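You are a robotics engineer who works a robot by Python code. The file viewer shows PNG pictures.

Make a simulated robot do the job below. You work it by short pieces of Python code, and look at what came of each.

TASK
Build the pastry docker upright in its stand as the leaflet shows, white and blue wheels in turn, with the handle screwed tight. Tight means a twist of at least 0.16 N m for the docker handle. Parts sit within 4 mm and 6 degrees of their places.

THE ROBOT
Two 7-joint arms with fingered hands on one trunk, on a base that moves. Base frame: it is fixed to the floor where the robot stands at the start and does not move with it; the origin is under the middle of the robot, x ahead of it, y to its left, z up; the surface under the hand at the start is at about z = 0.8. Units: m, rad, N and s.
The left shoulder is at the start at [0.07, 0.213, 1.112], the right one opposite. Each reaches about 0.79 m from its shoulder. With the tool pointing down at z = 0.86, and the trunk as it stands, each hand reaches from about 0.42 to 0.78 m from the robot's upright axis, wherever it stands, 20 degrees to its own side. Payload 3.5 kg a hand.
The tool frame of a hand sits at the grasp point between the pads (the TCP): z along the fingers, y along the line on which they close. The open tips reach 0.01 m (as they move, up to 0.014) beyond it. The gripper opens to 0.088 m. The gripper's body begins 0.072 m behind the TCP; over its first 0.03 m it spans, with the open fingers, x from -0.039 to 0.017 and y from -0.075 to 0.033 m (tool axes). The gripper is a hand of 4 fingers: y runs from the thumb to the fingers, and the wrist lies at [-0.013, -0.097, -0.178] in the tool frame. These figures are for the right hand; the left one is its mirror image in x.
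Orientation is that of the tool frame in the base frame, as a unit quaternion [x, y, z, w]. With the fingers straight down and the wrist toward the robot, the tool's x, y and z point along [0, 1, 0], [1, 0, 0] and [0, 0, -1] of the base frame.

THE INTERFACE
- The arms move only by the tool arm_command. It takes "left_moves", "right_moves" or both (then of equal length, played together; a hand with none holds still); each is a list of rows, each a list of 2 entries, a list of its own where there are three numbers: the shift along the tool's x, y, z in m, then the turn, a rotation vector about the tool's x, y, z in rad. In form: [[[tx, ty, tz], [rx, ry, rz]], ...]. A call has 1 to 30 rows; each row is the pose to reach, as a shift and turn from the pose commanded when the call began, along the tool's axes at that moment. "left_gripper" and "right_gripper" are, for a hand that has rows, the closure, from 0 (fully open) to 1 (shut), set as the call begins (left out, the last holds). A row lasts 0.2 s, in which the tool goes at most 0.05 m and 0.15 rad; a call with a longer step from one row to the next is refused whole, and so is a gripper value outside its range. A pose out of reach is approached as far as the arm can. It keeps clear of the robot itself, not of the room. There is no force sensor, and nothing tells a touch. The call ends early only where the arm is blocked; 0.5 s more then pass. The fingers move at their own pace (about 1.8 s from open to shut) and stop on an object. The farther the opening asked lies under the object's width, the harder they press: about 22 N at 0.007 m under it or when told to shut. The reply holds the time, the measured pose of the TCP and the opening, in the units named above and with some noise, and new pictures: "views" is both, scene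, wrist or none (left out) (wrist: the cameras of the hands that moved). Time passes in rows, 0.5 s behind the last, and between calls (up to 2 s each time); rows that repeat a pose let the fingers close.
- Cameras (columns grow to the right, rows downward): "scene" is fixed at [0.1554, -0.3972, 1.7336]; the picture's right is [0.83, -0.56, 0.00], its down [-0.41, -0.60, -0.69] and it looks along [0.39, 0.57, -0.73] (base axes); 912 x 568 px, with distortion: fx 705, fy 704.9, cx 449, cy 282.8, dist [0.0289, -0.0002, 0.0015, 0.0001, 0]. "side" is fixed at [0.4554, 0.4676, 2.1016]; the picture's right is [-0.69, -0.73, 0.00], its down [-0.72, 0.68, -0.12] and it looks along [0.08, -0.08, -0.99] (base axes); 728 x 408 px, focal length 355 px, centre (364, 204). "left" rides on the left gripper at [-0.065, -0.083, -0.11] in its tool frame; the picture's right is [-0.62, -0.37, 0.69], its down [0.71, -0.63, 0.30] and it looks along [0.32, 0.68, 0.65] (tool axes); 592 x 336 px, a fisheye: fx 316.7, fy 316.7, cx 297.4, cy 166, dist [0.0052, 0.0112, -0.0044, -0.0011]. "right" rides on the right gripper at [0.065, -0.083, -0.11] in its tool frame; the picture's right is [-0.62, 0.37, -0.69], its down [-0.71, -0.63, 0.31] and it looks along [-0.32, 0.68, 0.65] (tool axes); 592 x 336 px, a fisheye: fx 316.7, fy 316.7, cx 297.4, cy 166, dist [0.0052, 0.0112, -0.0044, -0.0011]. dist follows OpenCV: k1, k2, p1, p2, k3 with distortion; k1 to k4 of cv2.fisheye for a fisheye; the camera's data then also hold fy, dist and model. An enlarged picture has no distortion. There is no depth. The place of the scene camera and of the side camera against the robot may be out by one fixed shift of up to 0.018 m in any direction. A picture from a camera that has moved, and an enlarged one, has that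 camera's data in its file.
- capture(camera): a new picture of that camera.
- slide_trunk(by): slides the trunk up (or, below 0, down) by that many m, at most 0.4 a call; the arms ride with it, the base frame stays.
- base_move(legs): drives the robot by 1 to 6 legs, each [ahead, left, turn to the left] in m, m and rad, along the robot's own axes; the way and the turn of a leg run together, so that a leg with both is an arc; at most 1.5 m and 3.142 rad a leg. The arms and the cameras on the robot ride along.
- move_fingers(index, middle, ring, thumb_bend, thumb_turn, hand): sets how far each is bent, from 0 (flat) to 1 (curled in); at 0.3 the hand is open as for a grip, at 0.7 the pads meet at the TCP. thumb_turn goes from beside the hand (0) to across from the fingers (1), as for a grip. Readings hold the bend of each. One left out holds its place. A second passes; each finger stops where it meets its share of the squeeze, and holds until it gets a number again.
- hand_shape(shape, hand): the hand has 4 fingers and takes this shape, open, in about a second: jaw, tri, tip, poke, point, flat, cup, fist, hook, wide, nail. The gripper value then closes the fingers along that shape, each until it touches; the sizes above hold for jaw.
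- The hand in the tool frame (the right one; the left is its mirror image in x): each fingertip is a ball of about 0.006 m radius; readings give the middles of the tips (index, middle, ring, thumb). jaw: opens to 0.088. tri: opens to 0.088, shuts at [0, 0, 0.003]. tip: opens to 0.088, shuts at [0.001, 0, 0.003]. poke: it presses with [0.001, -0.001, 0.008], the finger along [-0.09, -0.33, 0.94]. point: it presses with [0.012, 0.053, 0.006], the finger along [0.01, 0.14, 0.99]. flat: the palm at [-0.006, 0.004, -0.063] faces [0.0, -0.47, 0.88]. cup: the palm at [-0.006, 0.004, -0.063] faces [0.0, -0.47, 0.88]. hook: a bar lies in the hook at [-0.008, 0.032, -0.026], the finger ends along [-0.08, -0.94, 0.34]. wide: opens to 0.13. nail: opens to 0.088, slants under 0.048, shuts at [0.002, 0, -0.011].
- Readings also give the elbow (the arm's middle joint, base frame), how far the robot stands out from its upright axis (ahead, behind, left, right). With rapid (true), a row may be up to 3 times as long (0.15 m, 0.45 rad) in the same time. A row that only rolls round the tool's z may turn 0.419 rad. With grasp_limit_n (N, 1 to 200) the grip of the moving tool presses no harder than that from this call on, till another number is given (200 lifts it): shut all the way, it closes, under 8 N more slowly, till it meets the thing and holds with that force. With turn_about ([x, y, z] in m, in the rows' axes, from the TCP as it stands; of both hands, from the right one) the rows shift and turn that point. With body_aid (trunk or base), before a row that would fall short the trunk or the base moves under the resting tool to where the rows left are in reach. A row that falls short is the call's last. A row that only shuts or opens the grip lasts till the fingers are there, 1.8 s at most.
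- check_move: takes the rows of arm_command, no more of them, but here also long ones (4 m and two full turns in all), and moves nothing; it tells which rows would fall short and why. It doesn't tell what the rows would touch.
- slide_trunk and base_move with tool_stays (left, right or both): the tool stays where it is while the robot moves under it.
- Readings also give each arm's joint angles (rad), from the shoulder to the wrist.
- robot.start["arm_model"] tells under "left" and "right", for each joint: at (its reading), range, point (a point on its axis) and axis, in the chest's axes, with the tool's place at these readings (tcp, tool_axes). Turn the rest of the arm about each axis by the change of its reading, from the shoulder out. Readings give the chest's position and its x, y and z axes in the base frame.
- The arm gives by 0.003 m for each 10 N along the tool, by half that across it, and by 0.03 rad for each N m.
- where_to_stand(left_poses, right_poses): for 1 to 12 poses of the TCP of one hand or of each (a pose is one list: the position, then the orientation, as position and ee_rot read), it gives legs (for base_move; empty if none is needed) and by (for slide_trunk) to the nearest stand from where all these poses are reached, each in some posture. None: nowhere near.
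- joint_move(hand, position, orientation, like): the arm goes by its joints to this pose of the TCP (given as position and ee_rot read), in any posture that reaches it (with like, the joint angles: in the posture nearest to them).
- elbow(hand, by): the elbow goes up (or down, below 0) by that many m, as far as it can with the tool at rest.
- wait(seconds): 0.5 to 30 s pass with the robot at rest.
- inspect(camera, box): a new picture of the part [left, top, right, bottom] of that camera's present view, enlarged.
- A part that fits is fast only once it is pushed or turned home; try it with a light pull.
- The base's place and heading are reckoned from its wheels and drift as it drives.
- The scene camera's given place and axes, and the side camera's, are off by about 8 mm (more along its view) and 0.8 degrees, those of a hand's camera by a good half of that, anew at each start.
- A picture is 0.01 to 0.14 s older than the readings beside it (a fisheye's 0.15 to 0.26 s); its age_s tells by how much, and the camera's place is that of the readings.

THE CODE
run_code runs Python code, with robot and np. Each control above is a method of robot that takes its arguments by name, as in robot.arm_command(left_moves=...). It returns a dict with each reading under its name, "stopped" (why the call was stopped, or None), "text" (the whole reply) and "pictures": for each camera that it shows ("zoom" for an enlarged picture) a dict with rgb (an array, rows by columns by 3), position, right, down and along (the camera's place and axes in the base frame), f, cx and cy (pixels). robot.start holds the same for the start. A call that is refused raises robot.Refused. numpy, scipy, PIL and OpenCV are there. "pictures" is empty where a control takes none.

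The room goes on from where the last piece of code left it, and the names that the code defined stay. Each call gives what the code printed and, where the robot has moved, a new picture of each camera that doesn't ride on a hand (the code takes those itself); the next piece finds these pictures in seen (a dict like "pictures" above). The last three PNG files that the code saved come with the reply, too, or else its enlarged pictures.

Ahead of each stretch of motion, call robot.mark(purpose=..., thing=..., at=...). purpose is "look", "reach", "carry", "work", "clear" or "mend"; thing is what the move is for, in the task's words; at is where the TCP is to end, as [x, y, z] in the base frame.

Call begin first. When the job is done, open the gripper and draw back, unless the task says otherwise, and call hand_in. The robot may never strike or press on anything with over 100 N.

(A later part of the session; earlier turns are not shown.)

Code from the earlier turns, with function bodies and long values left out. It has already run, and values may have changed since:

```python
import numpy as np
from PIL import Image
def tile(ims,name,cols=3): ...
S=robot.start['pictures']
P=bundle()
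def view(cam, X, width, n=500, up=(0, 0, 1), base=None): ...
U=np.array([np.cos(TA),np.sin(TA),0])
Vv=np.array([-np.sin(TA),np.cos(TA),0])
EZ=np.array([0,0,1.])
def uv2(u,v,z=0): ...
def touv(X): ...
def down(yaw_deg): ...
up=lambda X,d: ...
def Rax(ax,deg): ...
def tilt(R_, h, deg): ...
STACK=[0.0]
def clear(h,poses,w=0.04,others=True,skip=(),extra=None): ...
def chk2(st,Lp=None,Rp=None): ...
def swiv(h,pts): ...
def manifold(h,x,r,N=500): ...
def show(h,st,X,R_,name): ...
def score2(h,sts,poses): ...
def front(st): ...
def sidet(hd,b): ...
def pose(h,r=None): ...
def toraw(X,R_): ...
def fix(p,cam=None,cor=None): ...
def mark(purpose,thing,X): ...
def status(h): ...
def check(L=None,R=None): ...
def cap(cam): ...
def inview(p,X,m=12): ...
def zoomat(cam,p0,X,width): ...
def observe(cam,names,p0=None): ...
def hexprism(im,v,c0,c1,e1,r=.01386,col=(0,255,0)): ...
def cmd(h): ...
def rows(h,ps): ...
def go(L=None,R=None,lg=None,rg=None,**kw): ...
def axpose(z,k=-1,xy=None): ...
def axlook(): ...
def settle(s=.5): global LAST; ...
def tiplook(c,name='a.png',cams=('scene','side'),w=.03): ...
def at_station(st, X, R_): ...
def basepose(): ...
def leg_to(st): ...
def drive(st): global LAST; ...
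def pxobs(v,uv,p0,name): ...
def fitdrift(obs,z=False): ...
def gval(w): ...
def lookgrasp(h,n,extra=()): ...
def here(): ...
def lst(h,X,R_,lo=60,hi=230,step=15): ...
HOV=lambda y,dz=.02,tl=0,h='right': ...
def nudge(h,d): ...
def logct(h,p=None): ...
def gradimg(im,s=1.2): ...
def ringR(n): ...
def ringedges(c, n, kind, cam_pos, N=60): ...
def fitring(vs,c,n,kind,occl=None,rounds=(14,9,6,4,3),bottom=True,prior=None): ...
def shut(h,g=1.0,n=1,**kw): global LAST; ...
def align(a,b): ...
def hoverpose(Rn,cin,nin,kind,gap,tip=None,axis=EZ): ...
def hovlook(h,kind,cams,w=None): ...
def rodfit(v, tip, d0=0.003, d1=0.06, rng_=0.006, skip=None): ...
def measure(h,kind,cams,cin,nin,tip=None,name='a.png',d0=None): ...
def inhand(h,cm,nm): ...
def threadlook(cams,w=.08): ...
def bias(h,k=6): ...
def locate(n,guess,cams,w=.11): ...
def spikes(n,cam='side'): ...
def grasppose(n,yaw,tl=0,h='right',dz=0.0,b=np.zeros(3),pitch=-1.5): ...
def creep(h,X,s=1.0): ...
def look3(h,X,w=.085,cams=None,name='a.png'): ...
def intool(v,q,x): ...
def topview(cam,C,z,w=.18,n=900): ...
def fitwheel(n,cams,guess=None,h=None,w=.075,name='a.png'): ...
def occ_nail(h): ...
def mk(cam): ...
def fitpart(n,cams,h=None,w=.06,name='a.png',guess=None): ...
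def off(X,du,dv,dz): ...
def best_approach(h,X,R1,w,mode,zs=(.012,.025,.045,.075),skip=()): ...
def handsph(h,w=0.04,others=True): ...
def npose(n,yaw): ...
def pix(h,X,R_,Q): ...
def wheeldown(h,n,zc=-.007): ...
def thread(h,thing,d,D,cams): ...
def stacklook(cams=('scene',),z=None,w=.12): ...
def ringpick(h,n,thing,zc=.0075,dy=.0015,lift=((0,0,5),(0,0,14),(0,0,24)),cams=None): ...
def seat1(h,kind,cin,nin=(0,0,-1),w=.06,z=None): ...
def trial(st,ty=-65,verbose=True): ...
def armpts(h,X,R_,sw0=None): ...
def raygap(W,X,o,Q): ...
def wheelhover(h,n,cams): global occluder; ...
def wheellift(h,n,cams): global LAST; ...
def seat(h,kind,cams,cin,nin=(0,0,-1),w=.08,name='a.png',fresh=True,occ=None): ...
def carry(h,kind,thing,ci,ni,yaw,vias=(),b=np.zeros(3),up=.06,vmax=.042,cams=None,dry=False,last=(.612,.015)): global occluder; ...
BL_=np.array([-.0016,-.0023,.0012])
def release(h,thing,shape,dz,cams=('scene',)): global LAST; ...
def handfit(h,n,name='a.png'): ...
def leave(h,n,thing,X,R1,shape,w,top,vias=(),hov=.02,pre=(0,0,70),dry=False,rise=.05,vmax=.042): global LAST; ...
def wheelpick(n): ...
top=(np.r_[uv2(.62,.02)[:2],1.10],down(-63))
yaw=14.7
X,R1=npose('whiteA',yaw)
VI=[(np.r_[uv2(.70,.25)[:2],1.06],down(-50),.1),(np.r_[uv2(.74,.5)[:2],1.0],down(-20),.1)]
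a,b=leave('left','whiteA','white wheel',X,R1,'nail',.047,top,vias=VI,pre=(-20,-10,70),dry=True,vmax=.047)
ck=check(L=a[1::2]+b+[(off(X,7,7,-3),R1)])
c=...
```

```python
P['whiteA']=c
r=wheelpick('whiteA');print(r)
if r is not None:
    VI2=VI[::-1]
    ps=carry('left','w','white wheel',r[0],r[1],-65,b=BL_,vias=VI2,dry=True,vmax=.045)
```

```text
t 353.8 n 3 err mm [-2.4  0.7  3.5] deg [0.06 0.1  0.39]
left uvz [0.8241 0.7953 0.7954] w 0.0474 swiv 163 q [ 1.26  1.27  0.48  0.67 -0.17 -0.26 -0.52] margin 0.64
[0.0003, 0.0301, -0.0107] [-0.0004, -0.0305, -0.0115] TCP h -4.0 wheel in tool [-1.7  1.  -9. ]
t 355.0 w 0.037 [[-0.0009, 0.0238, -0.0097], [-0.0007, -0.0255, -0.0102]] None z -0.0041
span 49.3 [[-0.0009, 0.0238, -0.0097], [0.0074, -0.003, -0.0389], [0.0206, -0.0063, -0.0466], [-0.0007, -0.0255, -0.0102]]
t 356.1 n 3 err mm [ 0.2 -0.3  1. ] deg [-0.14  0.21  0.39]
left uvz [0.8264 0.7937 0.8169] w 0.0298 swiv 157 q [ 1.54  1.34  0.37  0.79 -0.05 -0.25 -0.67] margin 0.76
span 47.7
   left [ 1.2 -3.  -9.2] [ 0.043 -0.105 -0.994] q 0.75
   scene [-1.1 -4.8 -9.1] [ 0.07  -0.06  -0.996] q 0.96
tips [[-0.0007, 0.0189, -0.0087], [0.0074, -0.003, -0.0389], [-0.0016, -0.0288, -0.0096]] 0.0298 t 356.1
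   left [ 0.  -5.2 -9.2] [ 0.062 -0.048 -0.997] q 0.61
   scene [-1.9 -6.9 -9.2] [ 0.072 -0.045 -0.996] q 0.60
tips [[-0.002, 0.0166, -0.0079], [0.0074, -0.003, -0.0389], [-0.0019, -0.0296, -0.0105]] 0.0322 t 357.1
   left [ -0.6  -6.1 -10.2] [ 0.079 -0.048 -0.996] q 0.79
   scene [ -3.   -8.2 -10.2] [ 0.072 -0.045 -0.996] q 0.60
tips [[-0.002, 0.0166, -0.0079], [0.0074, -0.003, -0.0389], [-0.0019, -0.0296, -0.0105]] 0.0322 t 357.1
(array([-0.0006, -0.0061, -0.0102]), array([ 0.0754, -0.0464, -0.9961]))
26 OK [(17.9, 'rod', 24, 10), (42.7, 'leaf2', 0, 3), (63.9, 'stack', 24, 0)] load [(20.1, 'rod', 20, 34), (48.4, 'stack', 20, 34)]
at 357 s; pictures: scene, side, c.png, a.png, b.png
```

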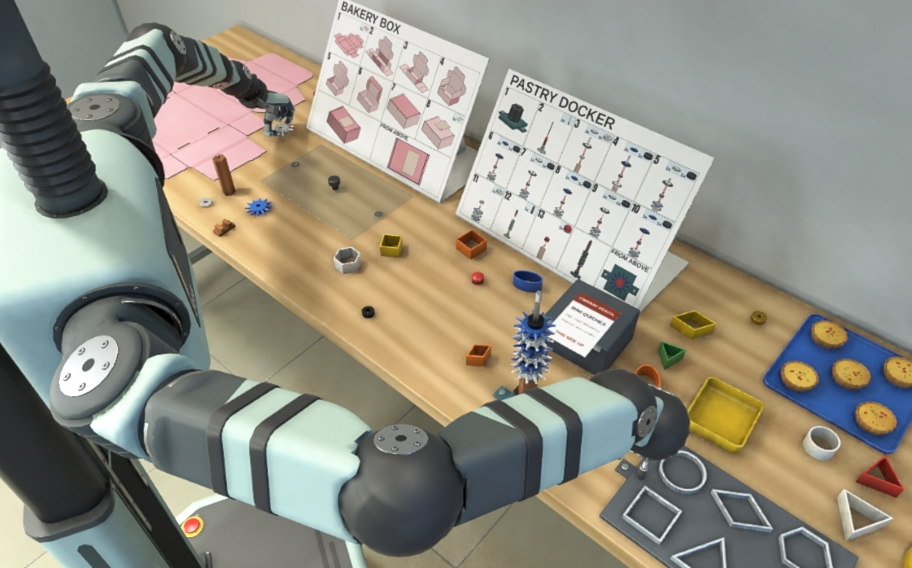

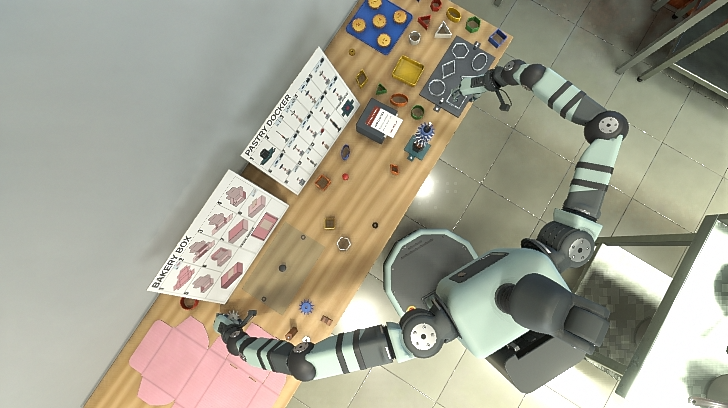

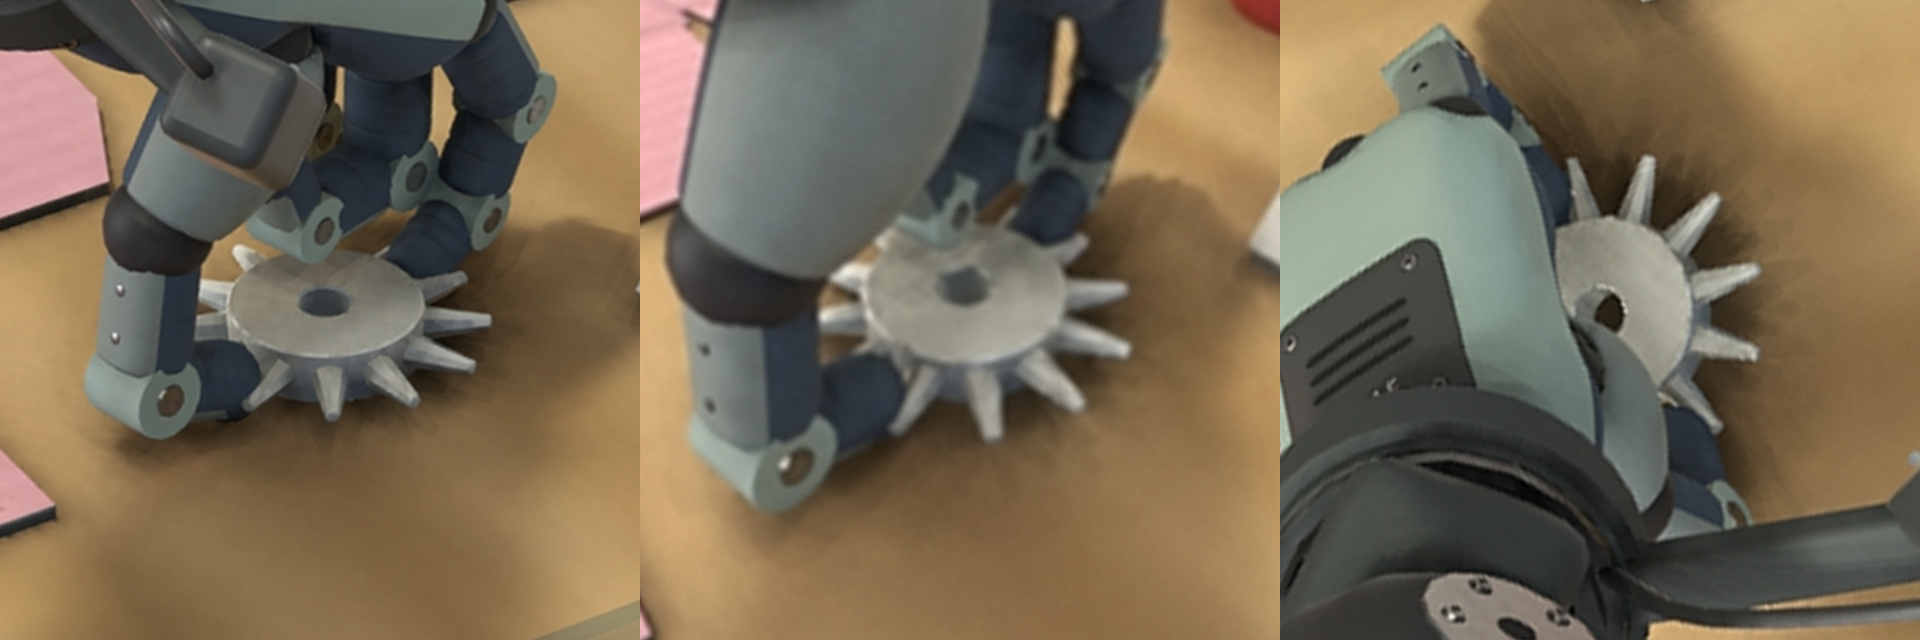

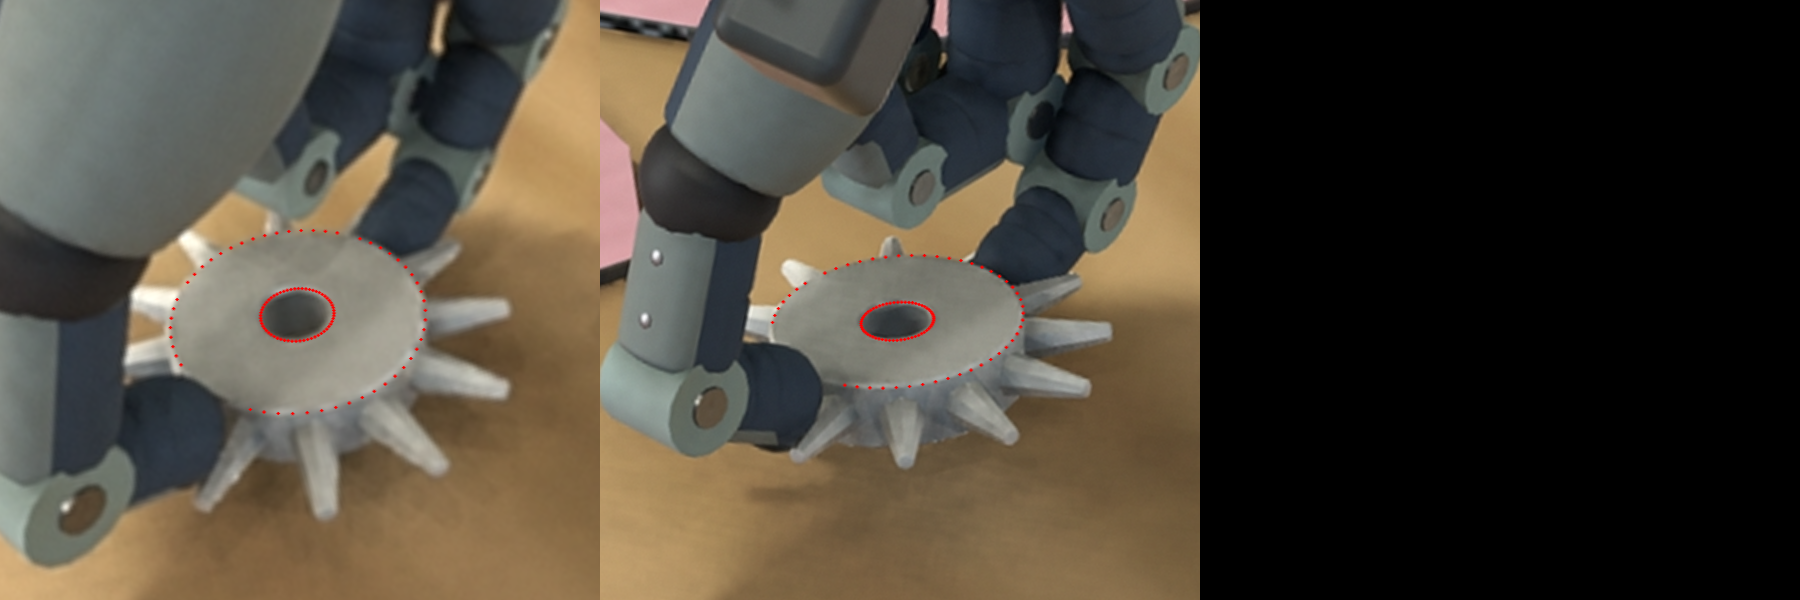

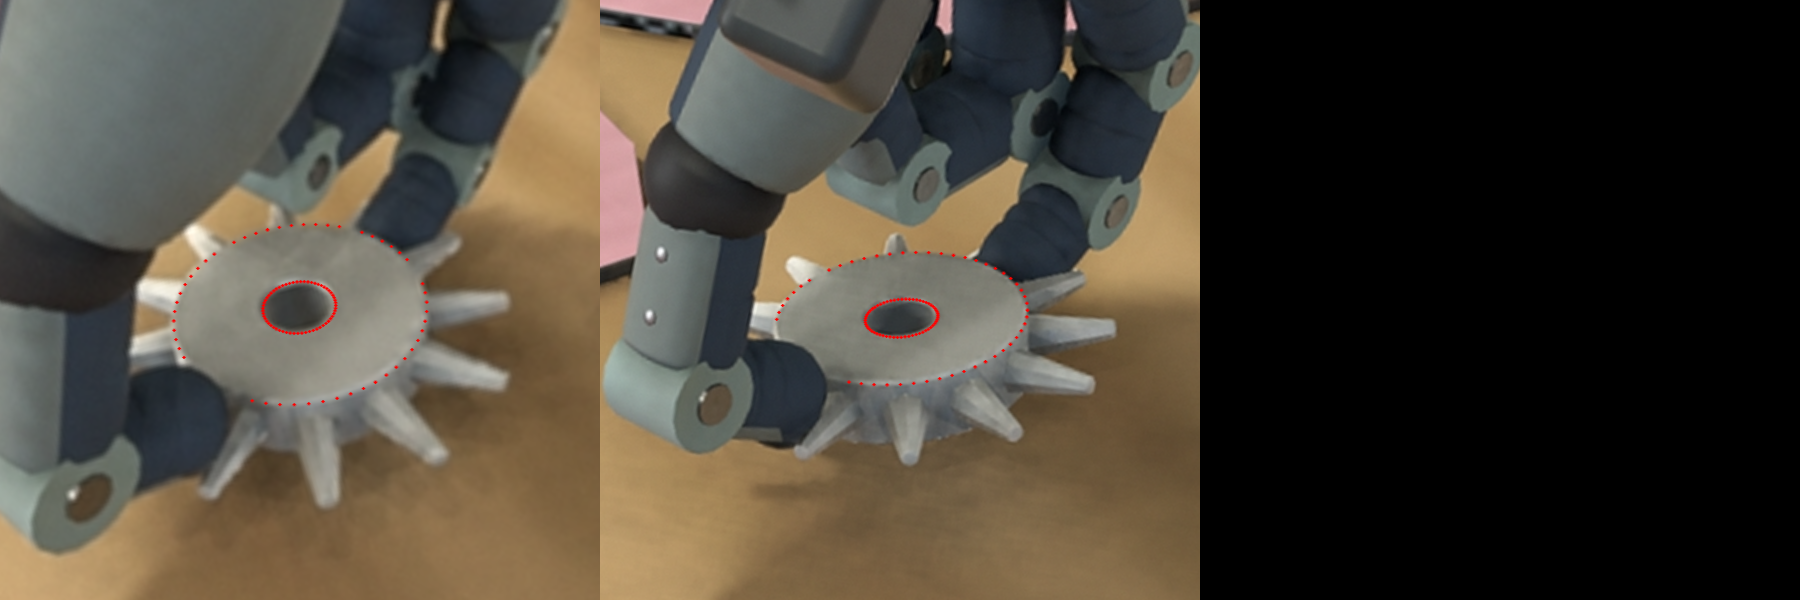

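```python
ci=np.array([-.0005,-.0048,-.0102]);ni=r[1]
m=carry('left','w','white wheel',ci,ni,-65,b=BL_,vias=VI2,vmax=.045)
```

```text
26 OK [(18.8, 'rod', 24, 10), (42.7, 'leaf2', 0, 3), (63.9, 'stack', 24, 0)] load [(20.1, 'rod', 20, 34), (48.4, 'stack', 20, 34)]
t 363.5 n 26 err mm [2.  0.2 1.1] deg [-0.1   0.01  0.37]
left uvz [ 0.5959 -0.0901  1.079 ] w 0.0314 swiv 140 q [ 2.09 -0.16  1.19  1.19  0.92 -0.18 -0.74] margin 0.24
left rod off -2.4 slope 0.005 sc 19 ring-rod lateral -0.1 tilt [1.9 1. ] q 0.96
scene rod off 0.3 slope -0.005 sc 30 ring-rod lateral 1.2 tilt [ 2.6 -0.2] q 0.98
offset uv mm [ 1.5 -0.5] gap [8.6 7.6] by arm [3.9 1.3 7.7]
[[-0.002, 0.0166, -0.0079], [0.0074, -0.003, -0.0389], [-0.0019, -0.0296, -0.0105]]
at 364 s; pictures: scene, side, a.png
```

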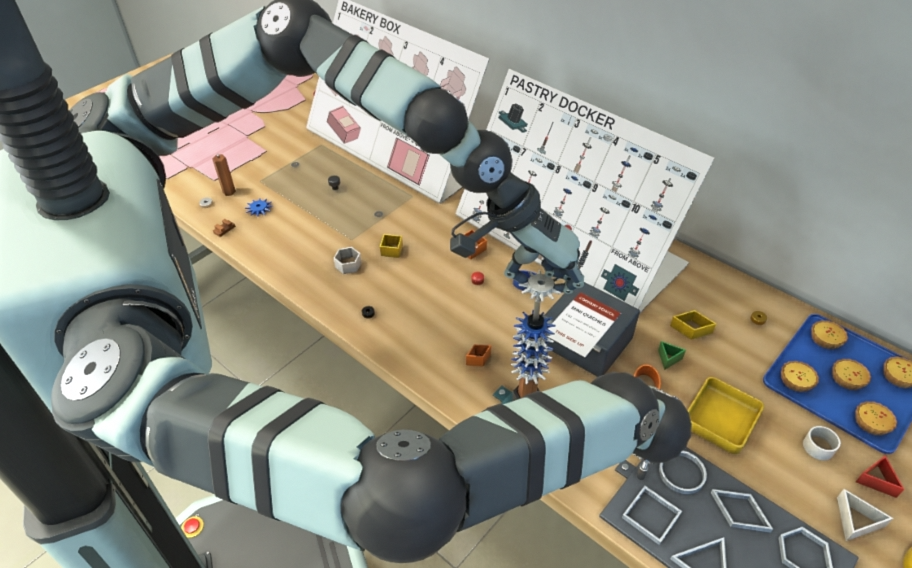

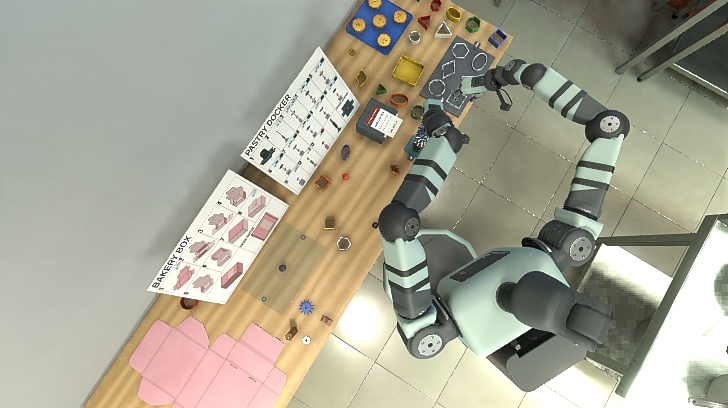

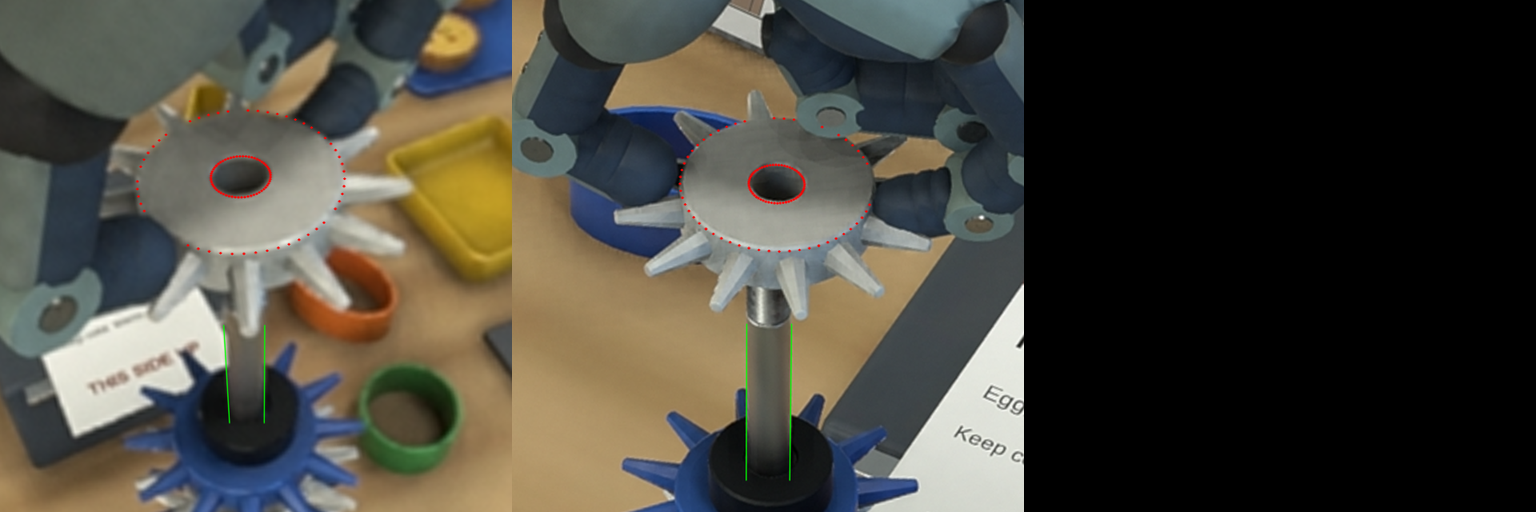

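```python
thread('left','white wheel',-U*.0007+Vv*.0001,.024,('scene','left'))
```

```text
t 365.6 n 6 err mm [0.6 0.3 3. ] deg [-0.1   0.01  0.27]
left uvz [ 0.5939 -0.0895  1.0569] w 0.0312 swiv 139 q [ 2.06 -0.16  1.17  1.22  0.89 -0.13 -0.72] margin 0.24
[[-0.002, 0.0156, -0.009], [0.0074, -0.003, -0.0389], [0.0208, -0.0076, -0.0468], [-0.0012, -0.0292, -0.0108]]
at 366 s; pictures: scene, side, a.png
```

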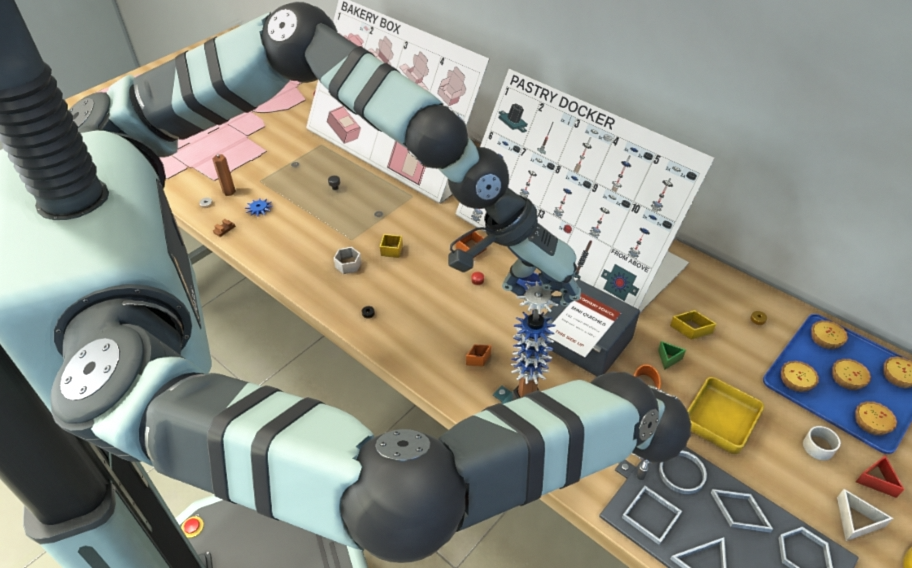

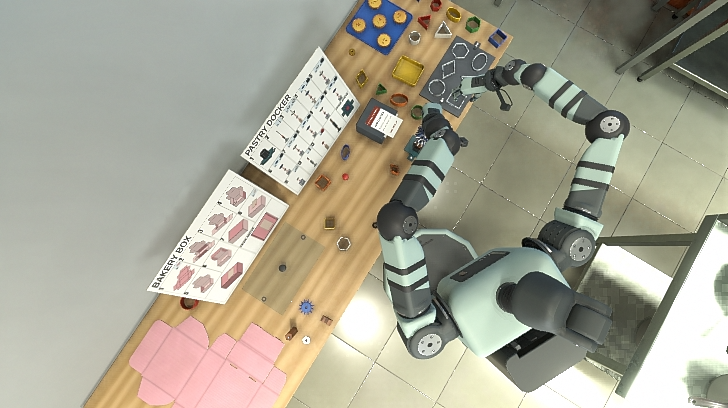

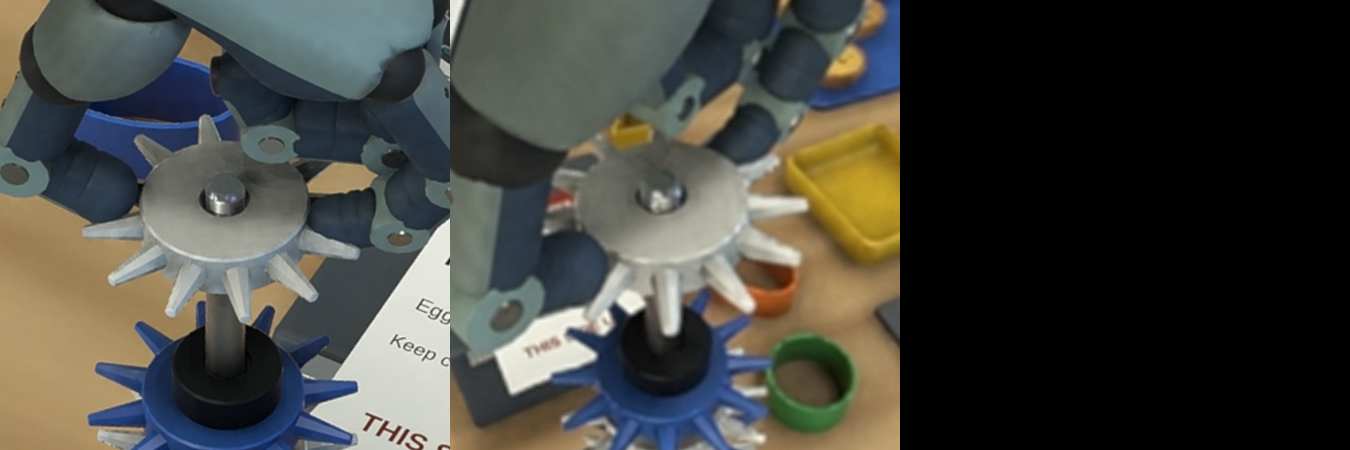

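```python
release('left','white wheel','nail',.0097)
X,R1=grasppose('k7',-65,2.5,'left',dz=.0003,pitch=-.7)
top=(np.r_[uv2(.61,.02)[:2],1.10],down(-65))
_=leave('left','k7','black spacer',off(X,2,3,0),R1,'tri',.036,top,pre=(5,0,70),dry=True)
```

```text
366.5 [0.13049999999999998]
6 12 OK
[(21.2, 'rod', 0, 27), (50.5, 'stack', 0, 0)] [(68.4, 'rod', 0, 0), (76.9, 'stack', 0, 0)] [(18.5, 'table', 11, 10), (80.2, 'whex', 11, 13), (86.5, 'stack', 0, 0)] open [(74.2, 'stack', 0, 0), (74.4, 'rod', 0, 2)]
at 367 s; pictures: scene, side, b.png
```

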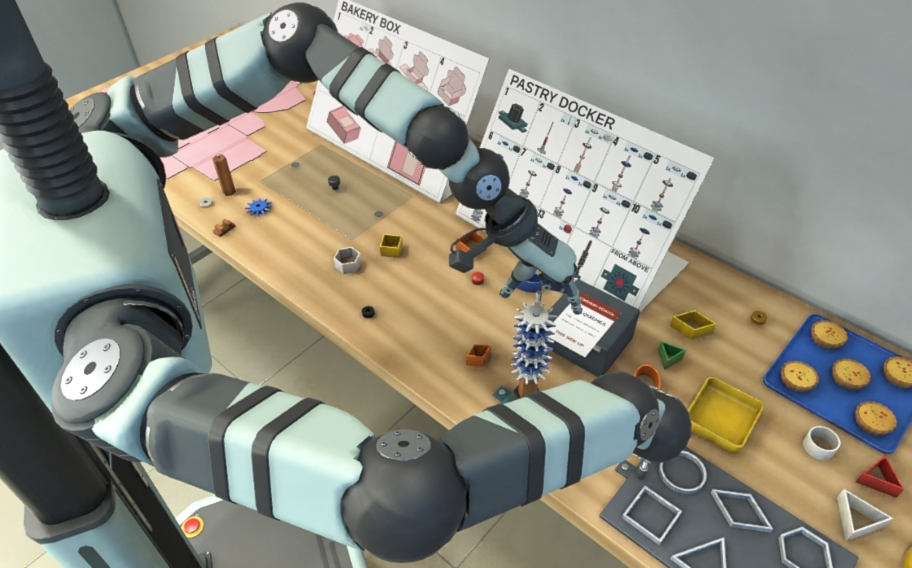

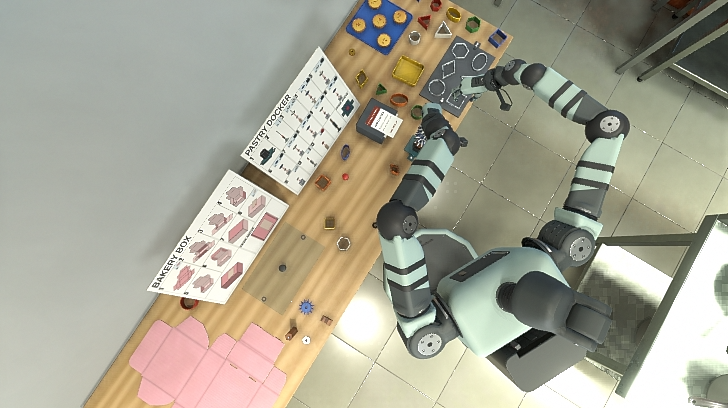

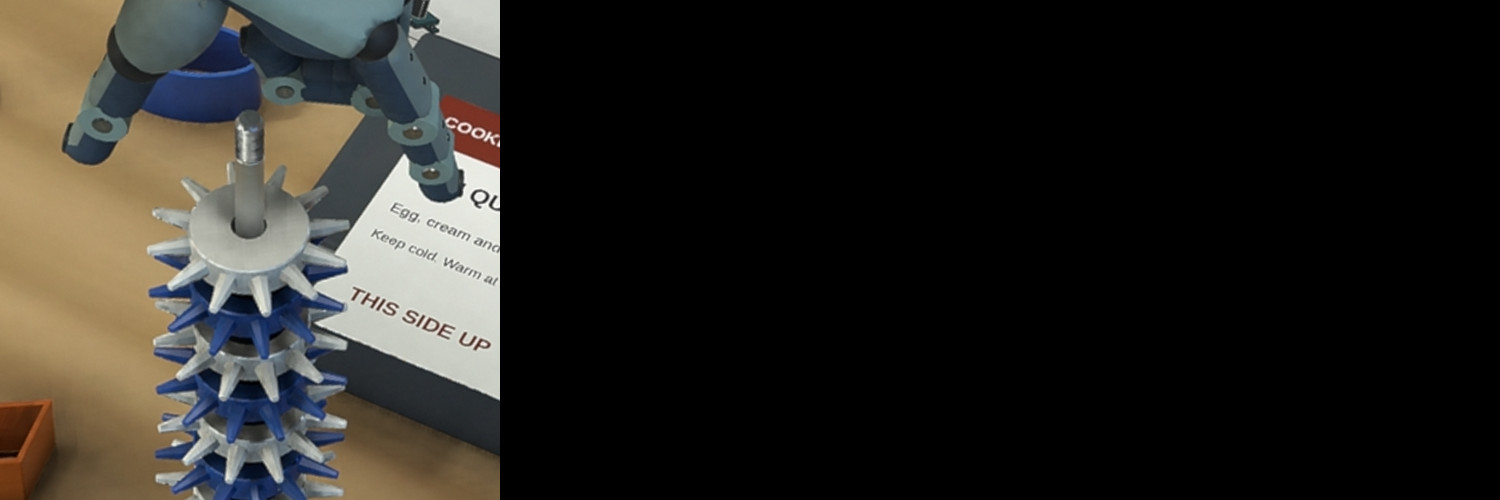

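```python
c=leave('left','k7','black spacer',off(X,2,3,0),R1,'tri',.036,top,pre=(5,0,70))
```

```text
6 12 OK
[(21.2, 'rod', 0, 27), (50.5, 'stack', 0, 0)] [(68.4, 'rod', 0, 0), (76.9, 'stack', 0, 0)] [(18.5, 'table', 11, 10), (80.2, 'whex', 11, 13), (86.5, 'stack', 0, 0)] open [(74.2, 'stack', 0, 0), (74.4, 'rod', 0, 2)]
t 373.9 n 12 err mm [ 1.3 -1.7  0.6] deg [-0.21 -0.01 -0.02]
left uvz [0.5719 0.2459 0.8278] w 0.036 swiv 113 q [ 1.52  1.02  0.86  2.28  0.2   0.68 -1.57] margin 0.24
P in tool [-3.4  1.3 25. ] by hand camera [-0.1 -1.7 22.4] q 0.85 yaw -65.0 [[-0.007, 0.0243, 0.0036], [0.0067, 0.0238, 0.0034], [0.0001, -0.0246, 0.0023]]
at 374 s; pictures: scene, side, a.png
```

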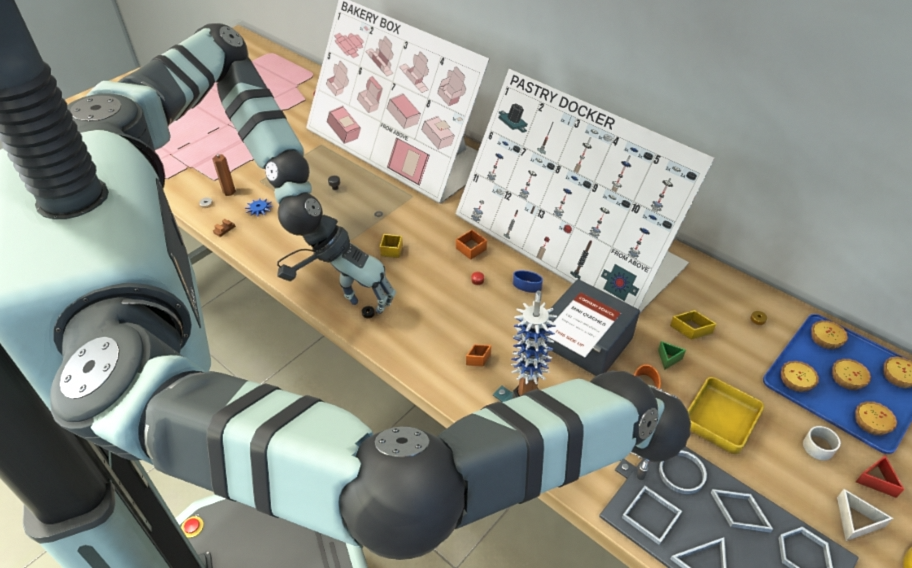

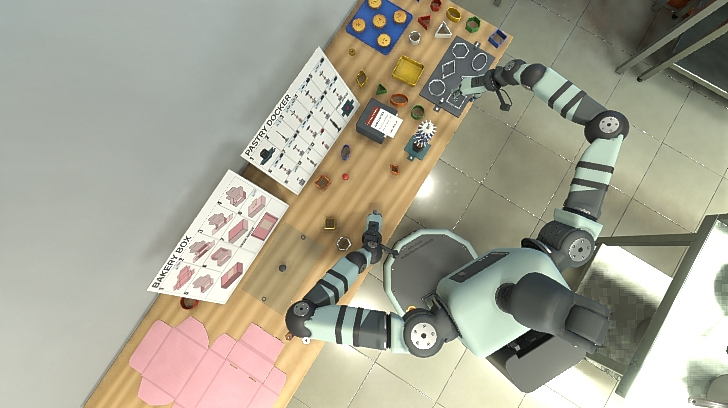

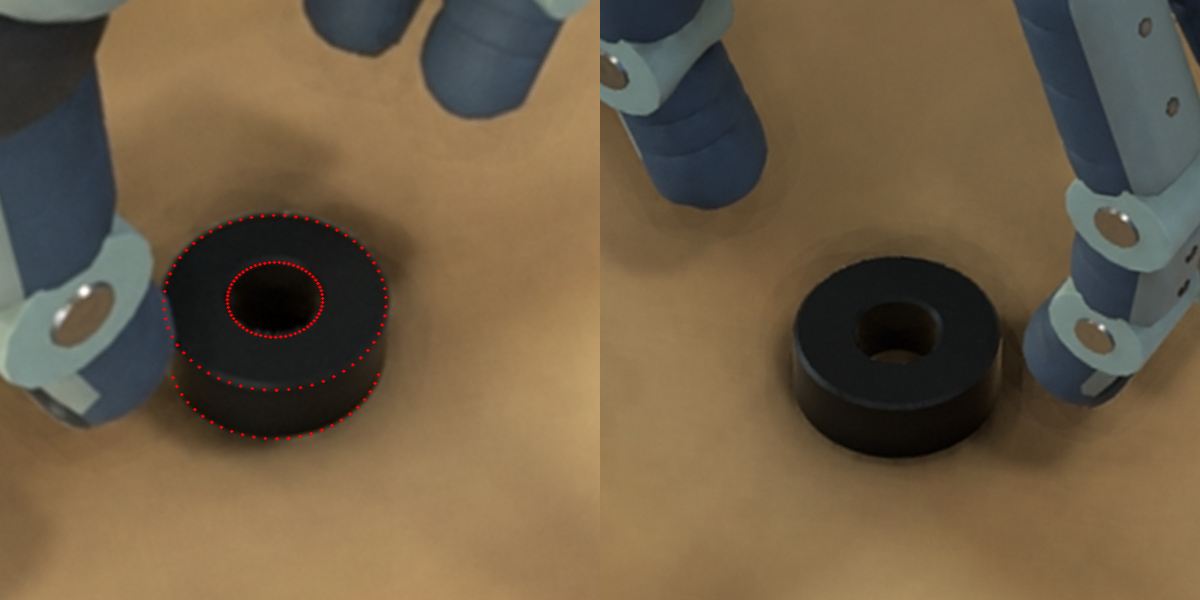

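```python
P['k7']=c
r=ringpick('left','k7','black spacer',dy=.0005)
print(r)
if r is not None:
    ci=r[0];nl=cmd('left')[1].T@EZ;ni=nl*.7+r[1]*.3;ni/=np.linalg.norm(ni)
    ps=carry('left','k','black spacer',ci,ni,-65,b=BL_,dry=True,last=(.61,.02))
```

```text
t 375.4 n 3 err mm [ 1.  -1.1  3.2] deg [-0.21 -0.01 -0.02]
left uvz [0.5721 0.2476 0.8101] w 0.036 swiv 113 q [ 1.46  1.    0.85  2.22  0.12  0.68 -1.63] margin 0.29
tip heights [7.2 8.  8.1] part in tool [-0.9 -1.9  6.3]
t 376.5 w 0.0156 [[-0.008, 0.0118, 0.0042], [-0.0007, -0.0187, 0.0029]] None z 0.0114
[[-0.008, 0.0118, 0.0042], [0.0085, 0.0113, 0.003], [0.0211, -0.0057, -0.0468], [-0.0007, -0.0187, 0.0029]] span 30.2
t 377.6 n 3 err mm [ 0.9 -2.4  0.9] deg [-0.21 -0.01 -0.02]
left uvz [0.5717 0.2464 0.8318] w 0.0126 swiv 113 q [ 1.54  1.03  0.85  2.29  0.21  0.68 -1.56] margin 0.22
[[-0.0077, 0.0104, 0.0037], [0.0064, 0.0098, 0.0025], [0.0213, -0.0059, -0.0507], [-0.0002, -0.0184, 0.0028]]
   left [ 1.1 -4.8  1. ] [ 0.008  0.026 -1.   ] q 0.49
tips [[-0.0077, 0.0104, 0.0037], [0.0064, 0.0098, 0.0025], [-0.0002, -0.0184, 0.0028]] 0.0126 t 377.6
(array([ 0.0011, -0.0048,  0.001 ]), array([ 0.0078,  0.0262, -0.9996]))
15 OK [(10.3, 'rod', 13, 10), (51.7, 'stack', 13, 10), (64.4, 'table', 0, 10)] load [(26.8, 'rod', 9, 0), (53.5, 'stack', 9, 40)]
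at 378 s; pictures: scene, side, a.png
```

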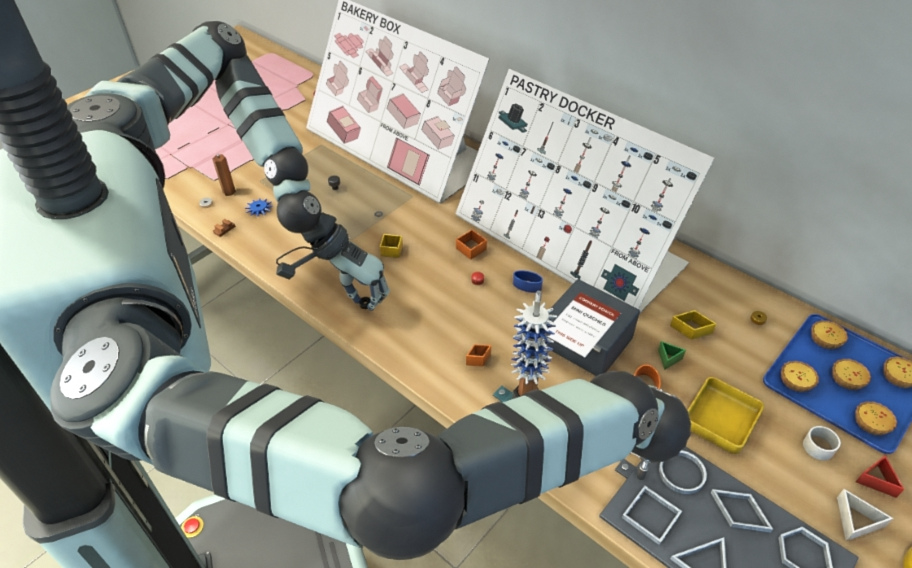

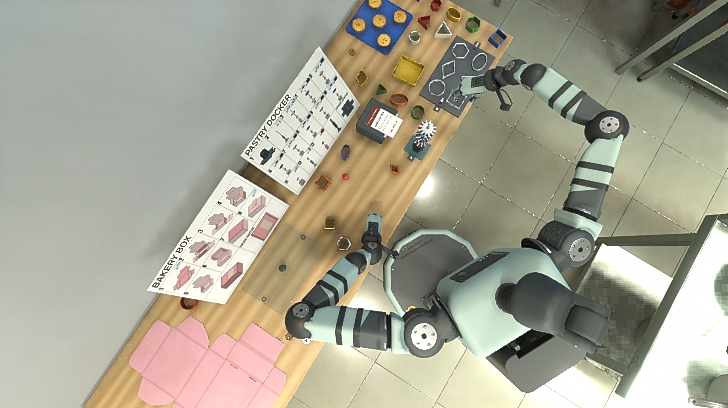

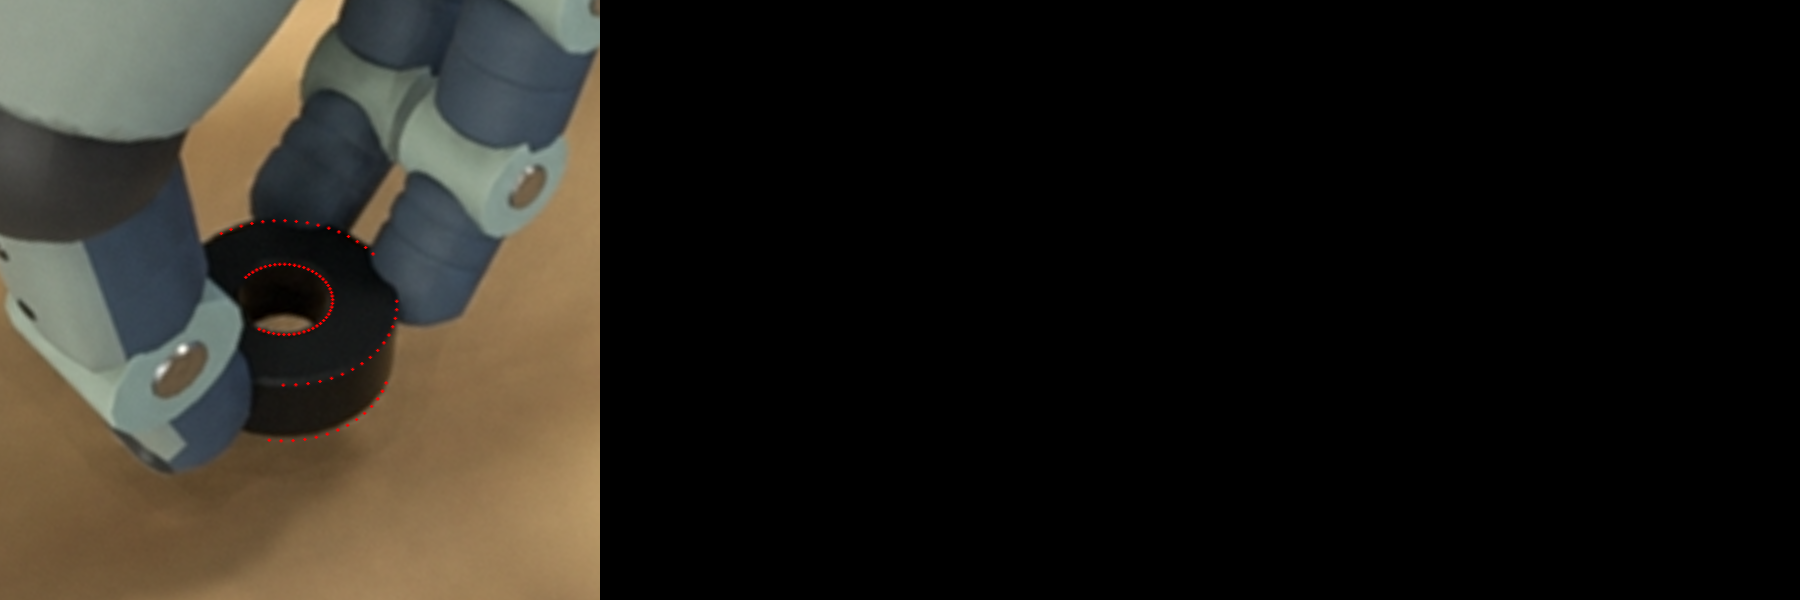

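```python
ci=np.array([.0002,-.0028,.001])
m=carry('left','k','black spacer',ci,ni,-65,b=BL_,last=(.61,.02))
```

```text
15 OK [(11.5, 'rod', 13, 10), (51.8, 'stack', 13, 10), (64.1, 'table', 0, 10)] load [(27.9, 'rod', 9, 0), (53.4, 'stack', 9, 40)]
t 381.8 n 15 err mm [ 1.7 -0.7  1.5] deg [-0.18 -0.15  0.18]
left uvz [ 0.5933 -0.0901  1.0901] w 0.012 swiv 135 q [ 2.09 -0.09  1.24  1.29  0.89 -0.09 -0.71] margin 0.31
left rod off -3.9 slope 0.005 sc 20 ring-rod lateral 0.7 tilt [3.9 1.1] q 0.63
scene rod off 0.1 slope 0.000 sc 24 ring-rod lateral -1.1 tilt [ 3.  12.6] q 0.84
offset uv mm [-1.9  0.2] gap [10.7 15.5] by arm [3.7 0.6 8.4]
[[-0.0077, 0.0104, 0.0037], [0.0071, 0.0099, 0.0044], [-0.0008, -0.0177, 0.0031]]
at 382 s; pictures: scene, side, a.png
```

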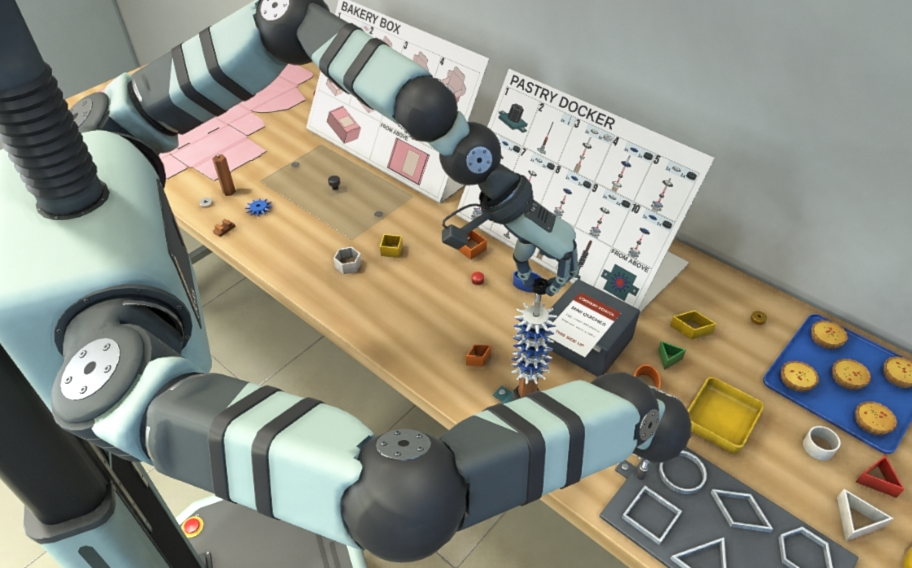

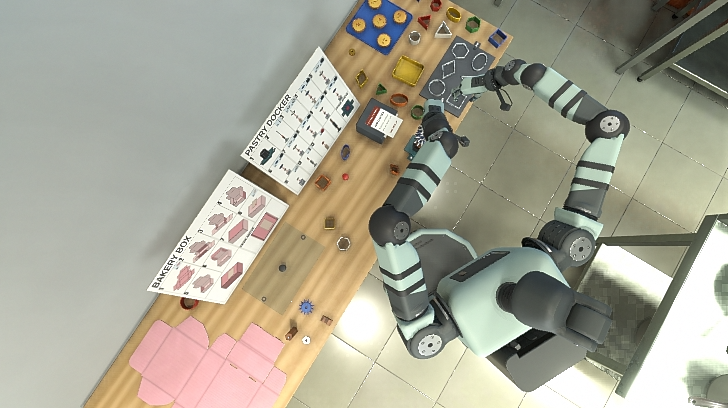

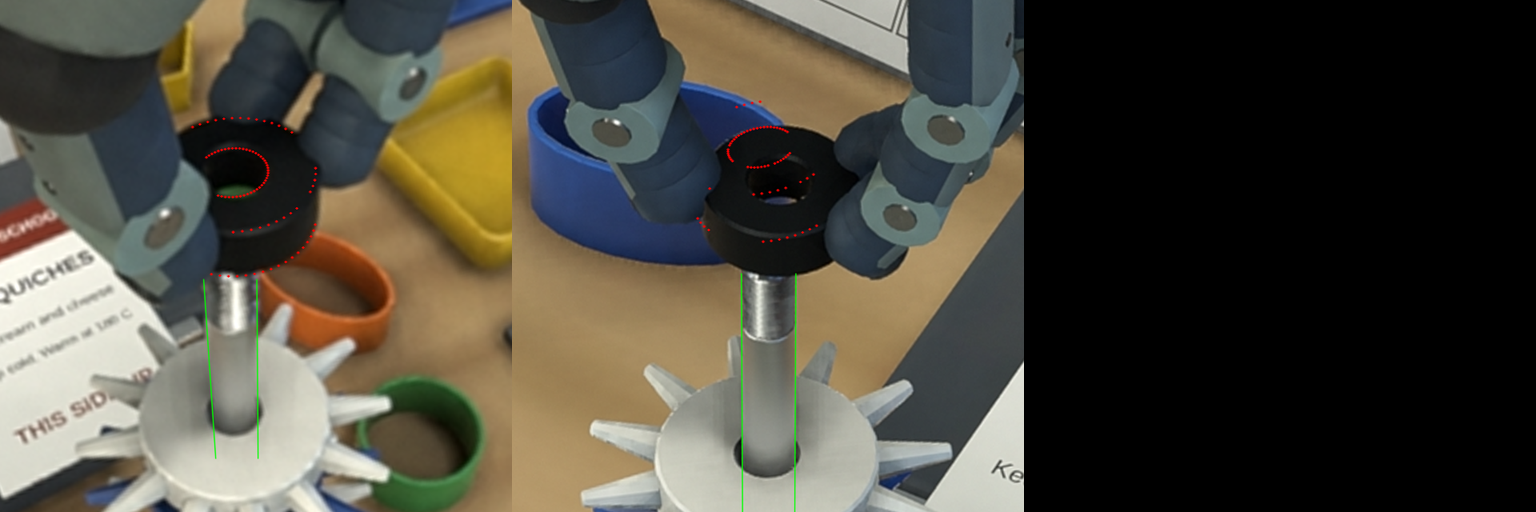

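```python
S['scene']=cap('scene')
m=measure('left','k',('left','scene'),np.array([-.0015,-.0028,.0018]),ni)
```

```text
left rod off -3.9 slope 0.005 sc 20 ring-rod lateral 0.7 tilt [4.  0.9] q 0.63
scene rod off 0.1 slope 0.000 sc 24 ring-rod lateral 1.4 tilt [3.1 0.9] q 0.80
offset uv mm [ 0.8 -1.2] gap [7.7 7.3] by arm [ 2.2 -0.1  7.6]
at 382 s; pictures: a.png
```

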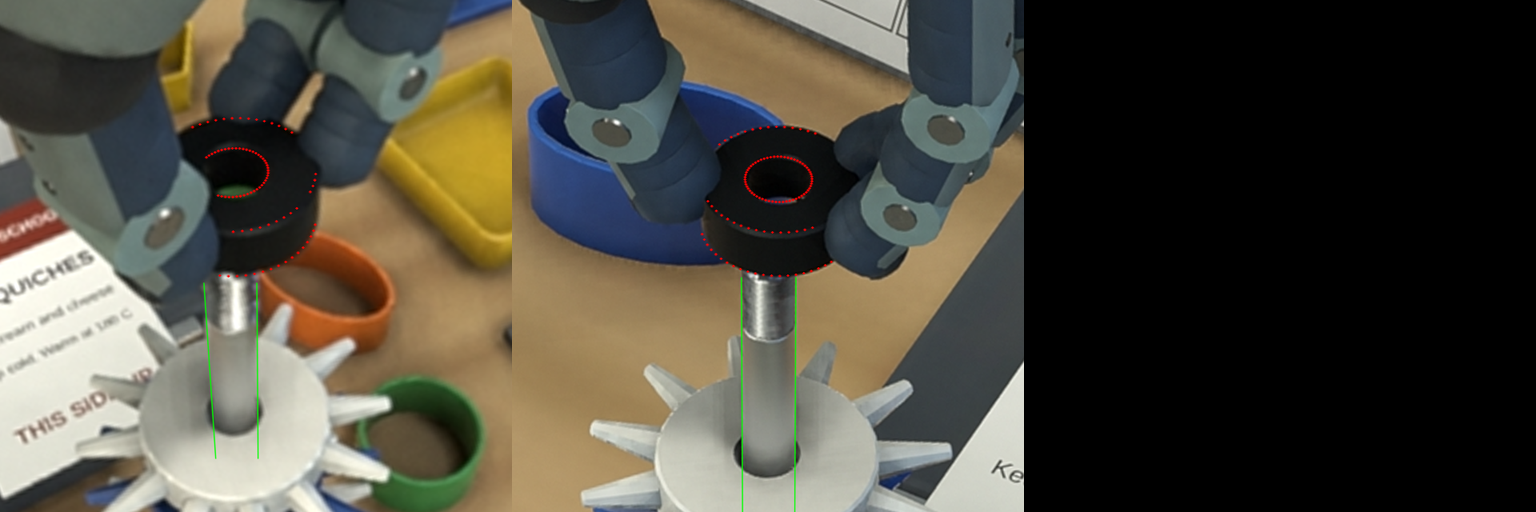

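```python
thread('left','black spacer',-U*.0005+Vv*.0009,.030,('scene','left'))
```

```text
t 384.0 n 6 err mm [ 0.1 -1.2  0.3] deg [-0.08 -0.12  0.22]
left uvz [ 0.5912 -0.0893  1.0589] w 0.0121 swiv 134 q [ 2.04 -0.09  1.21  1.33  0.85 -0.03 -0.7 ] margin 0.32
[[-0.0077, 0.0104, 0.0037], [0.007, 0.0093, 0.0031], [0.0203, -0.0051, -0.0534], [-0.0001, -0.0181, 0.0026]]
at 384 s; pictures: scene, side, a.png
```

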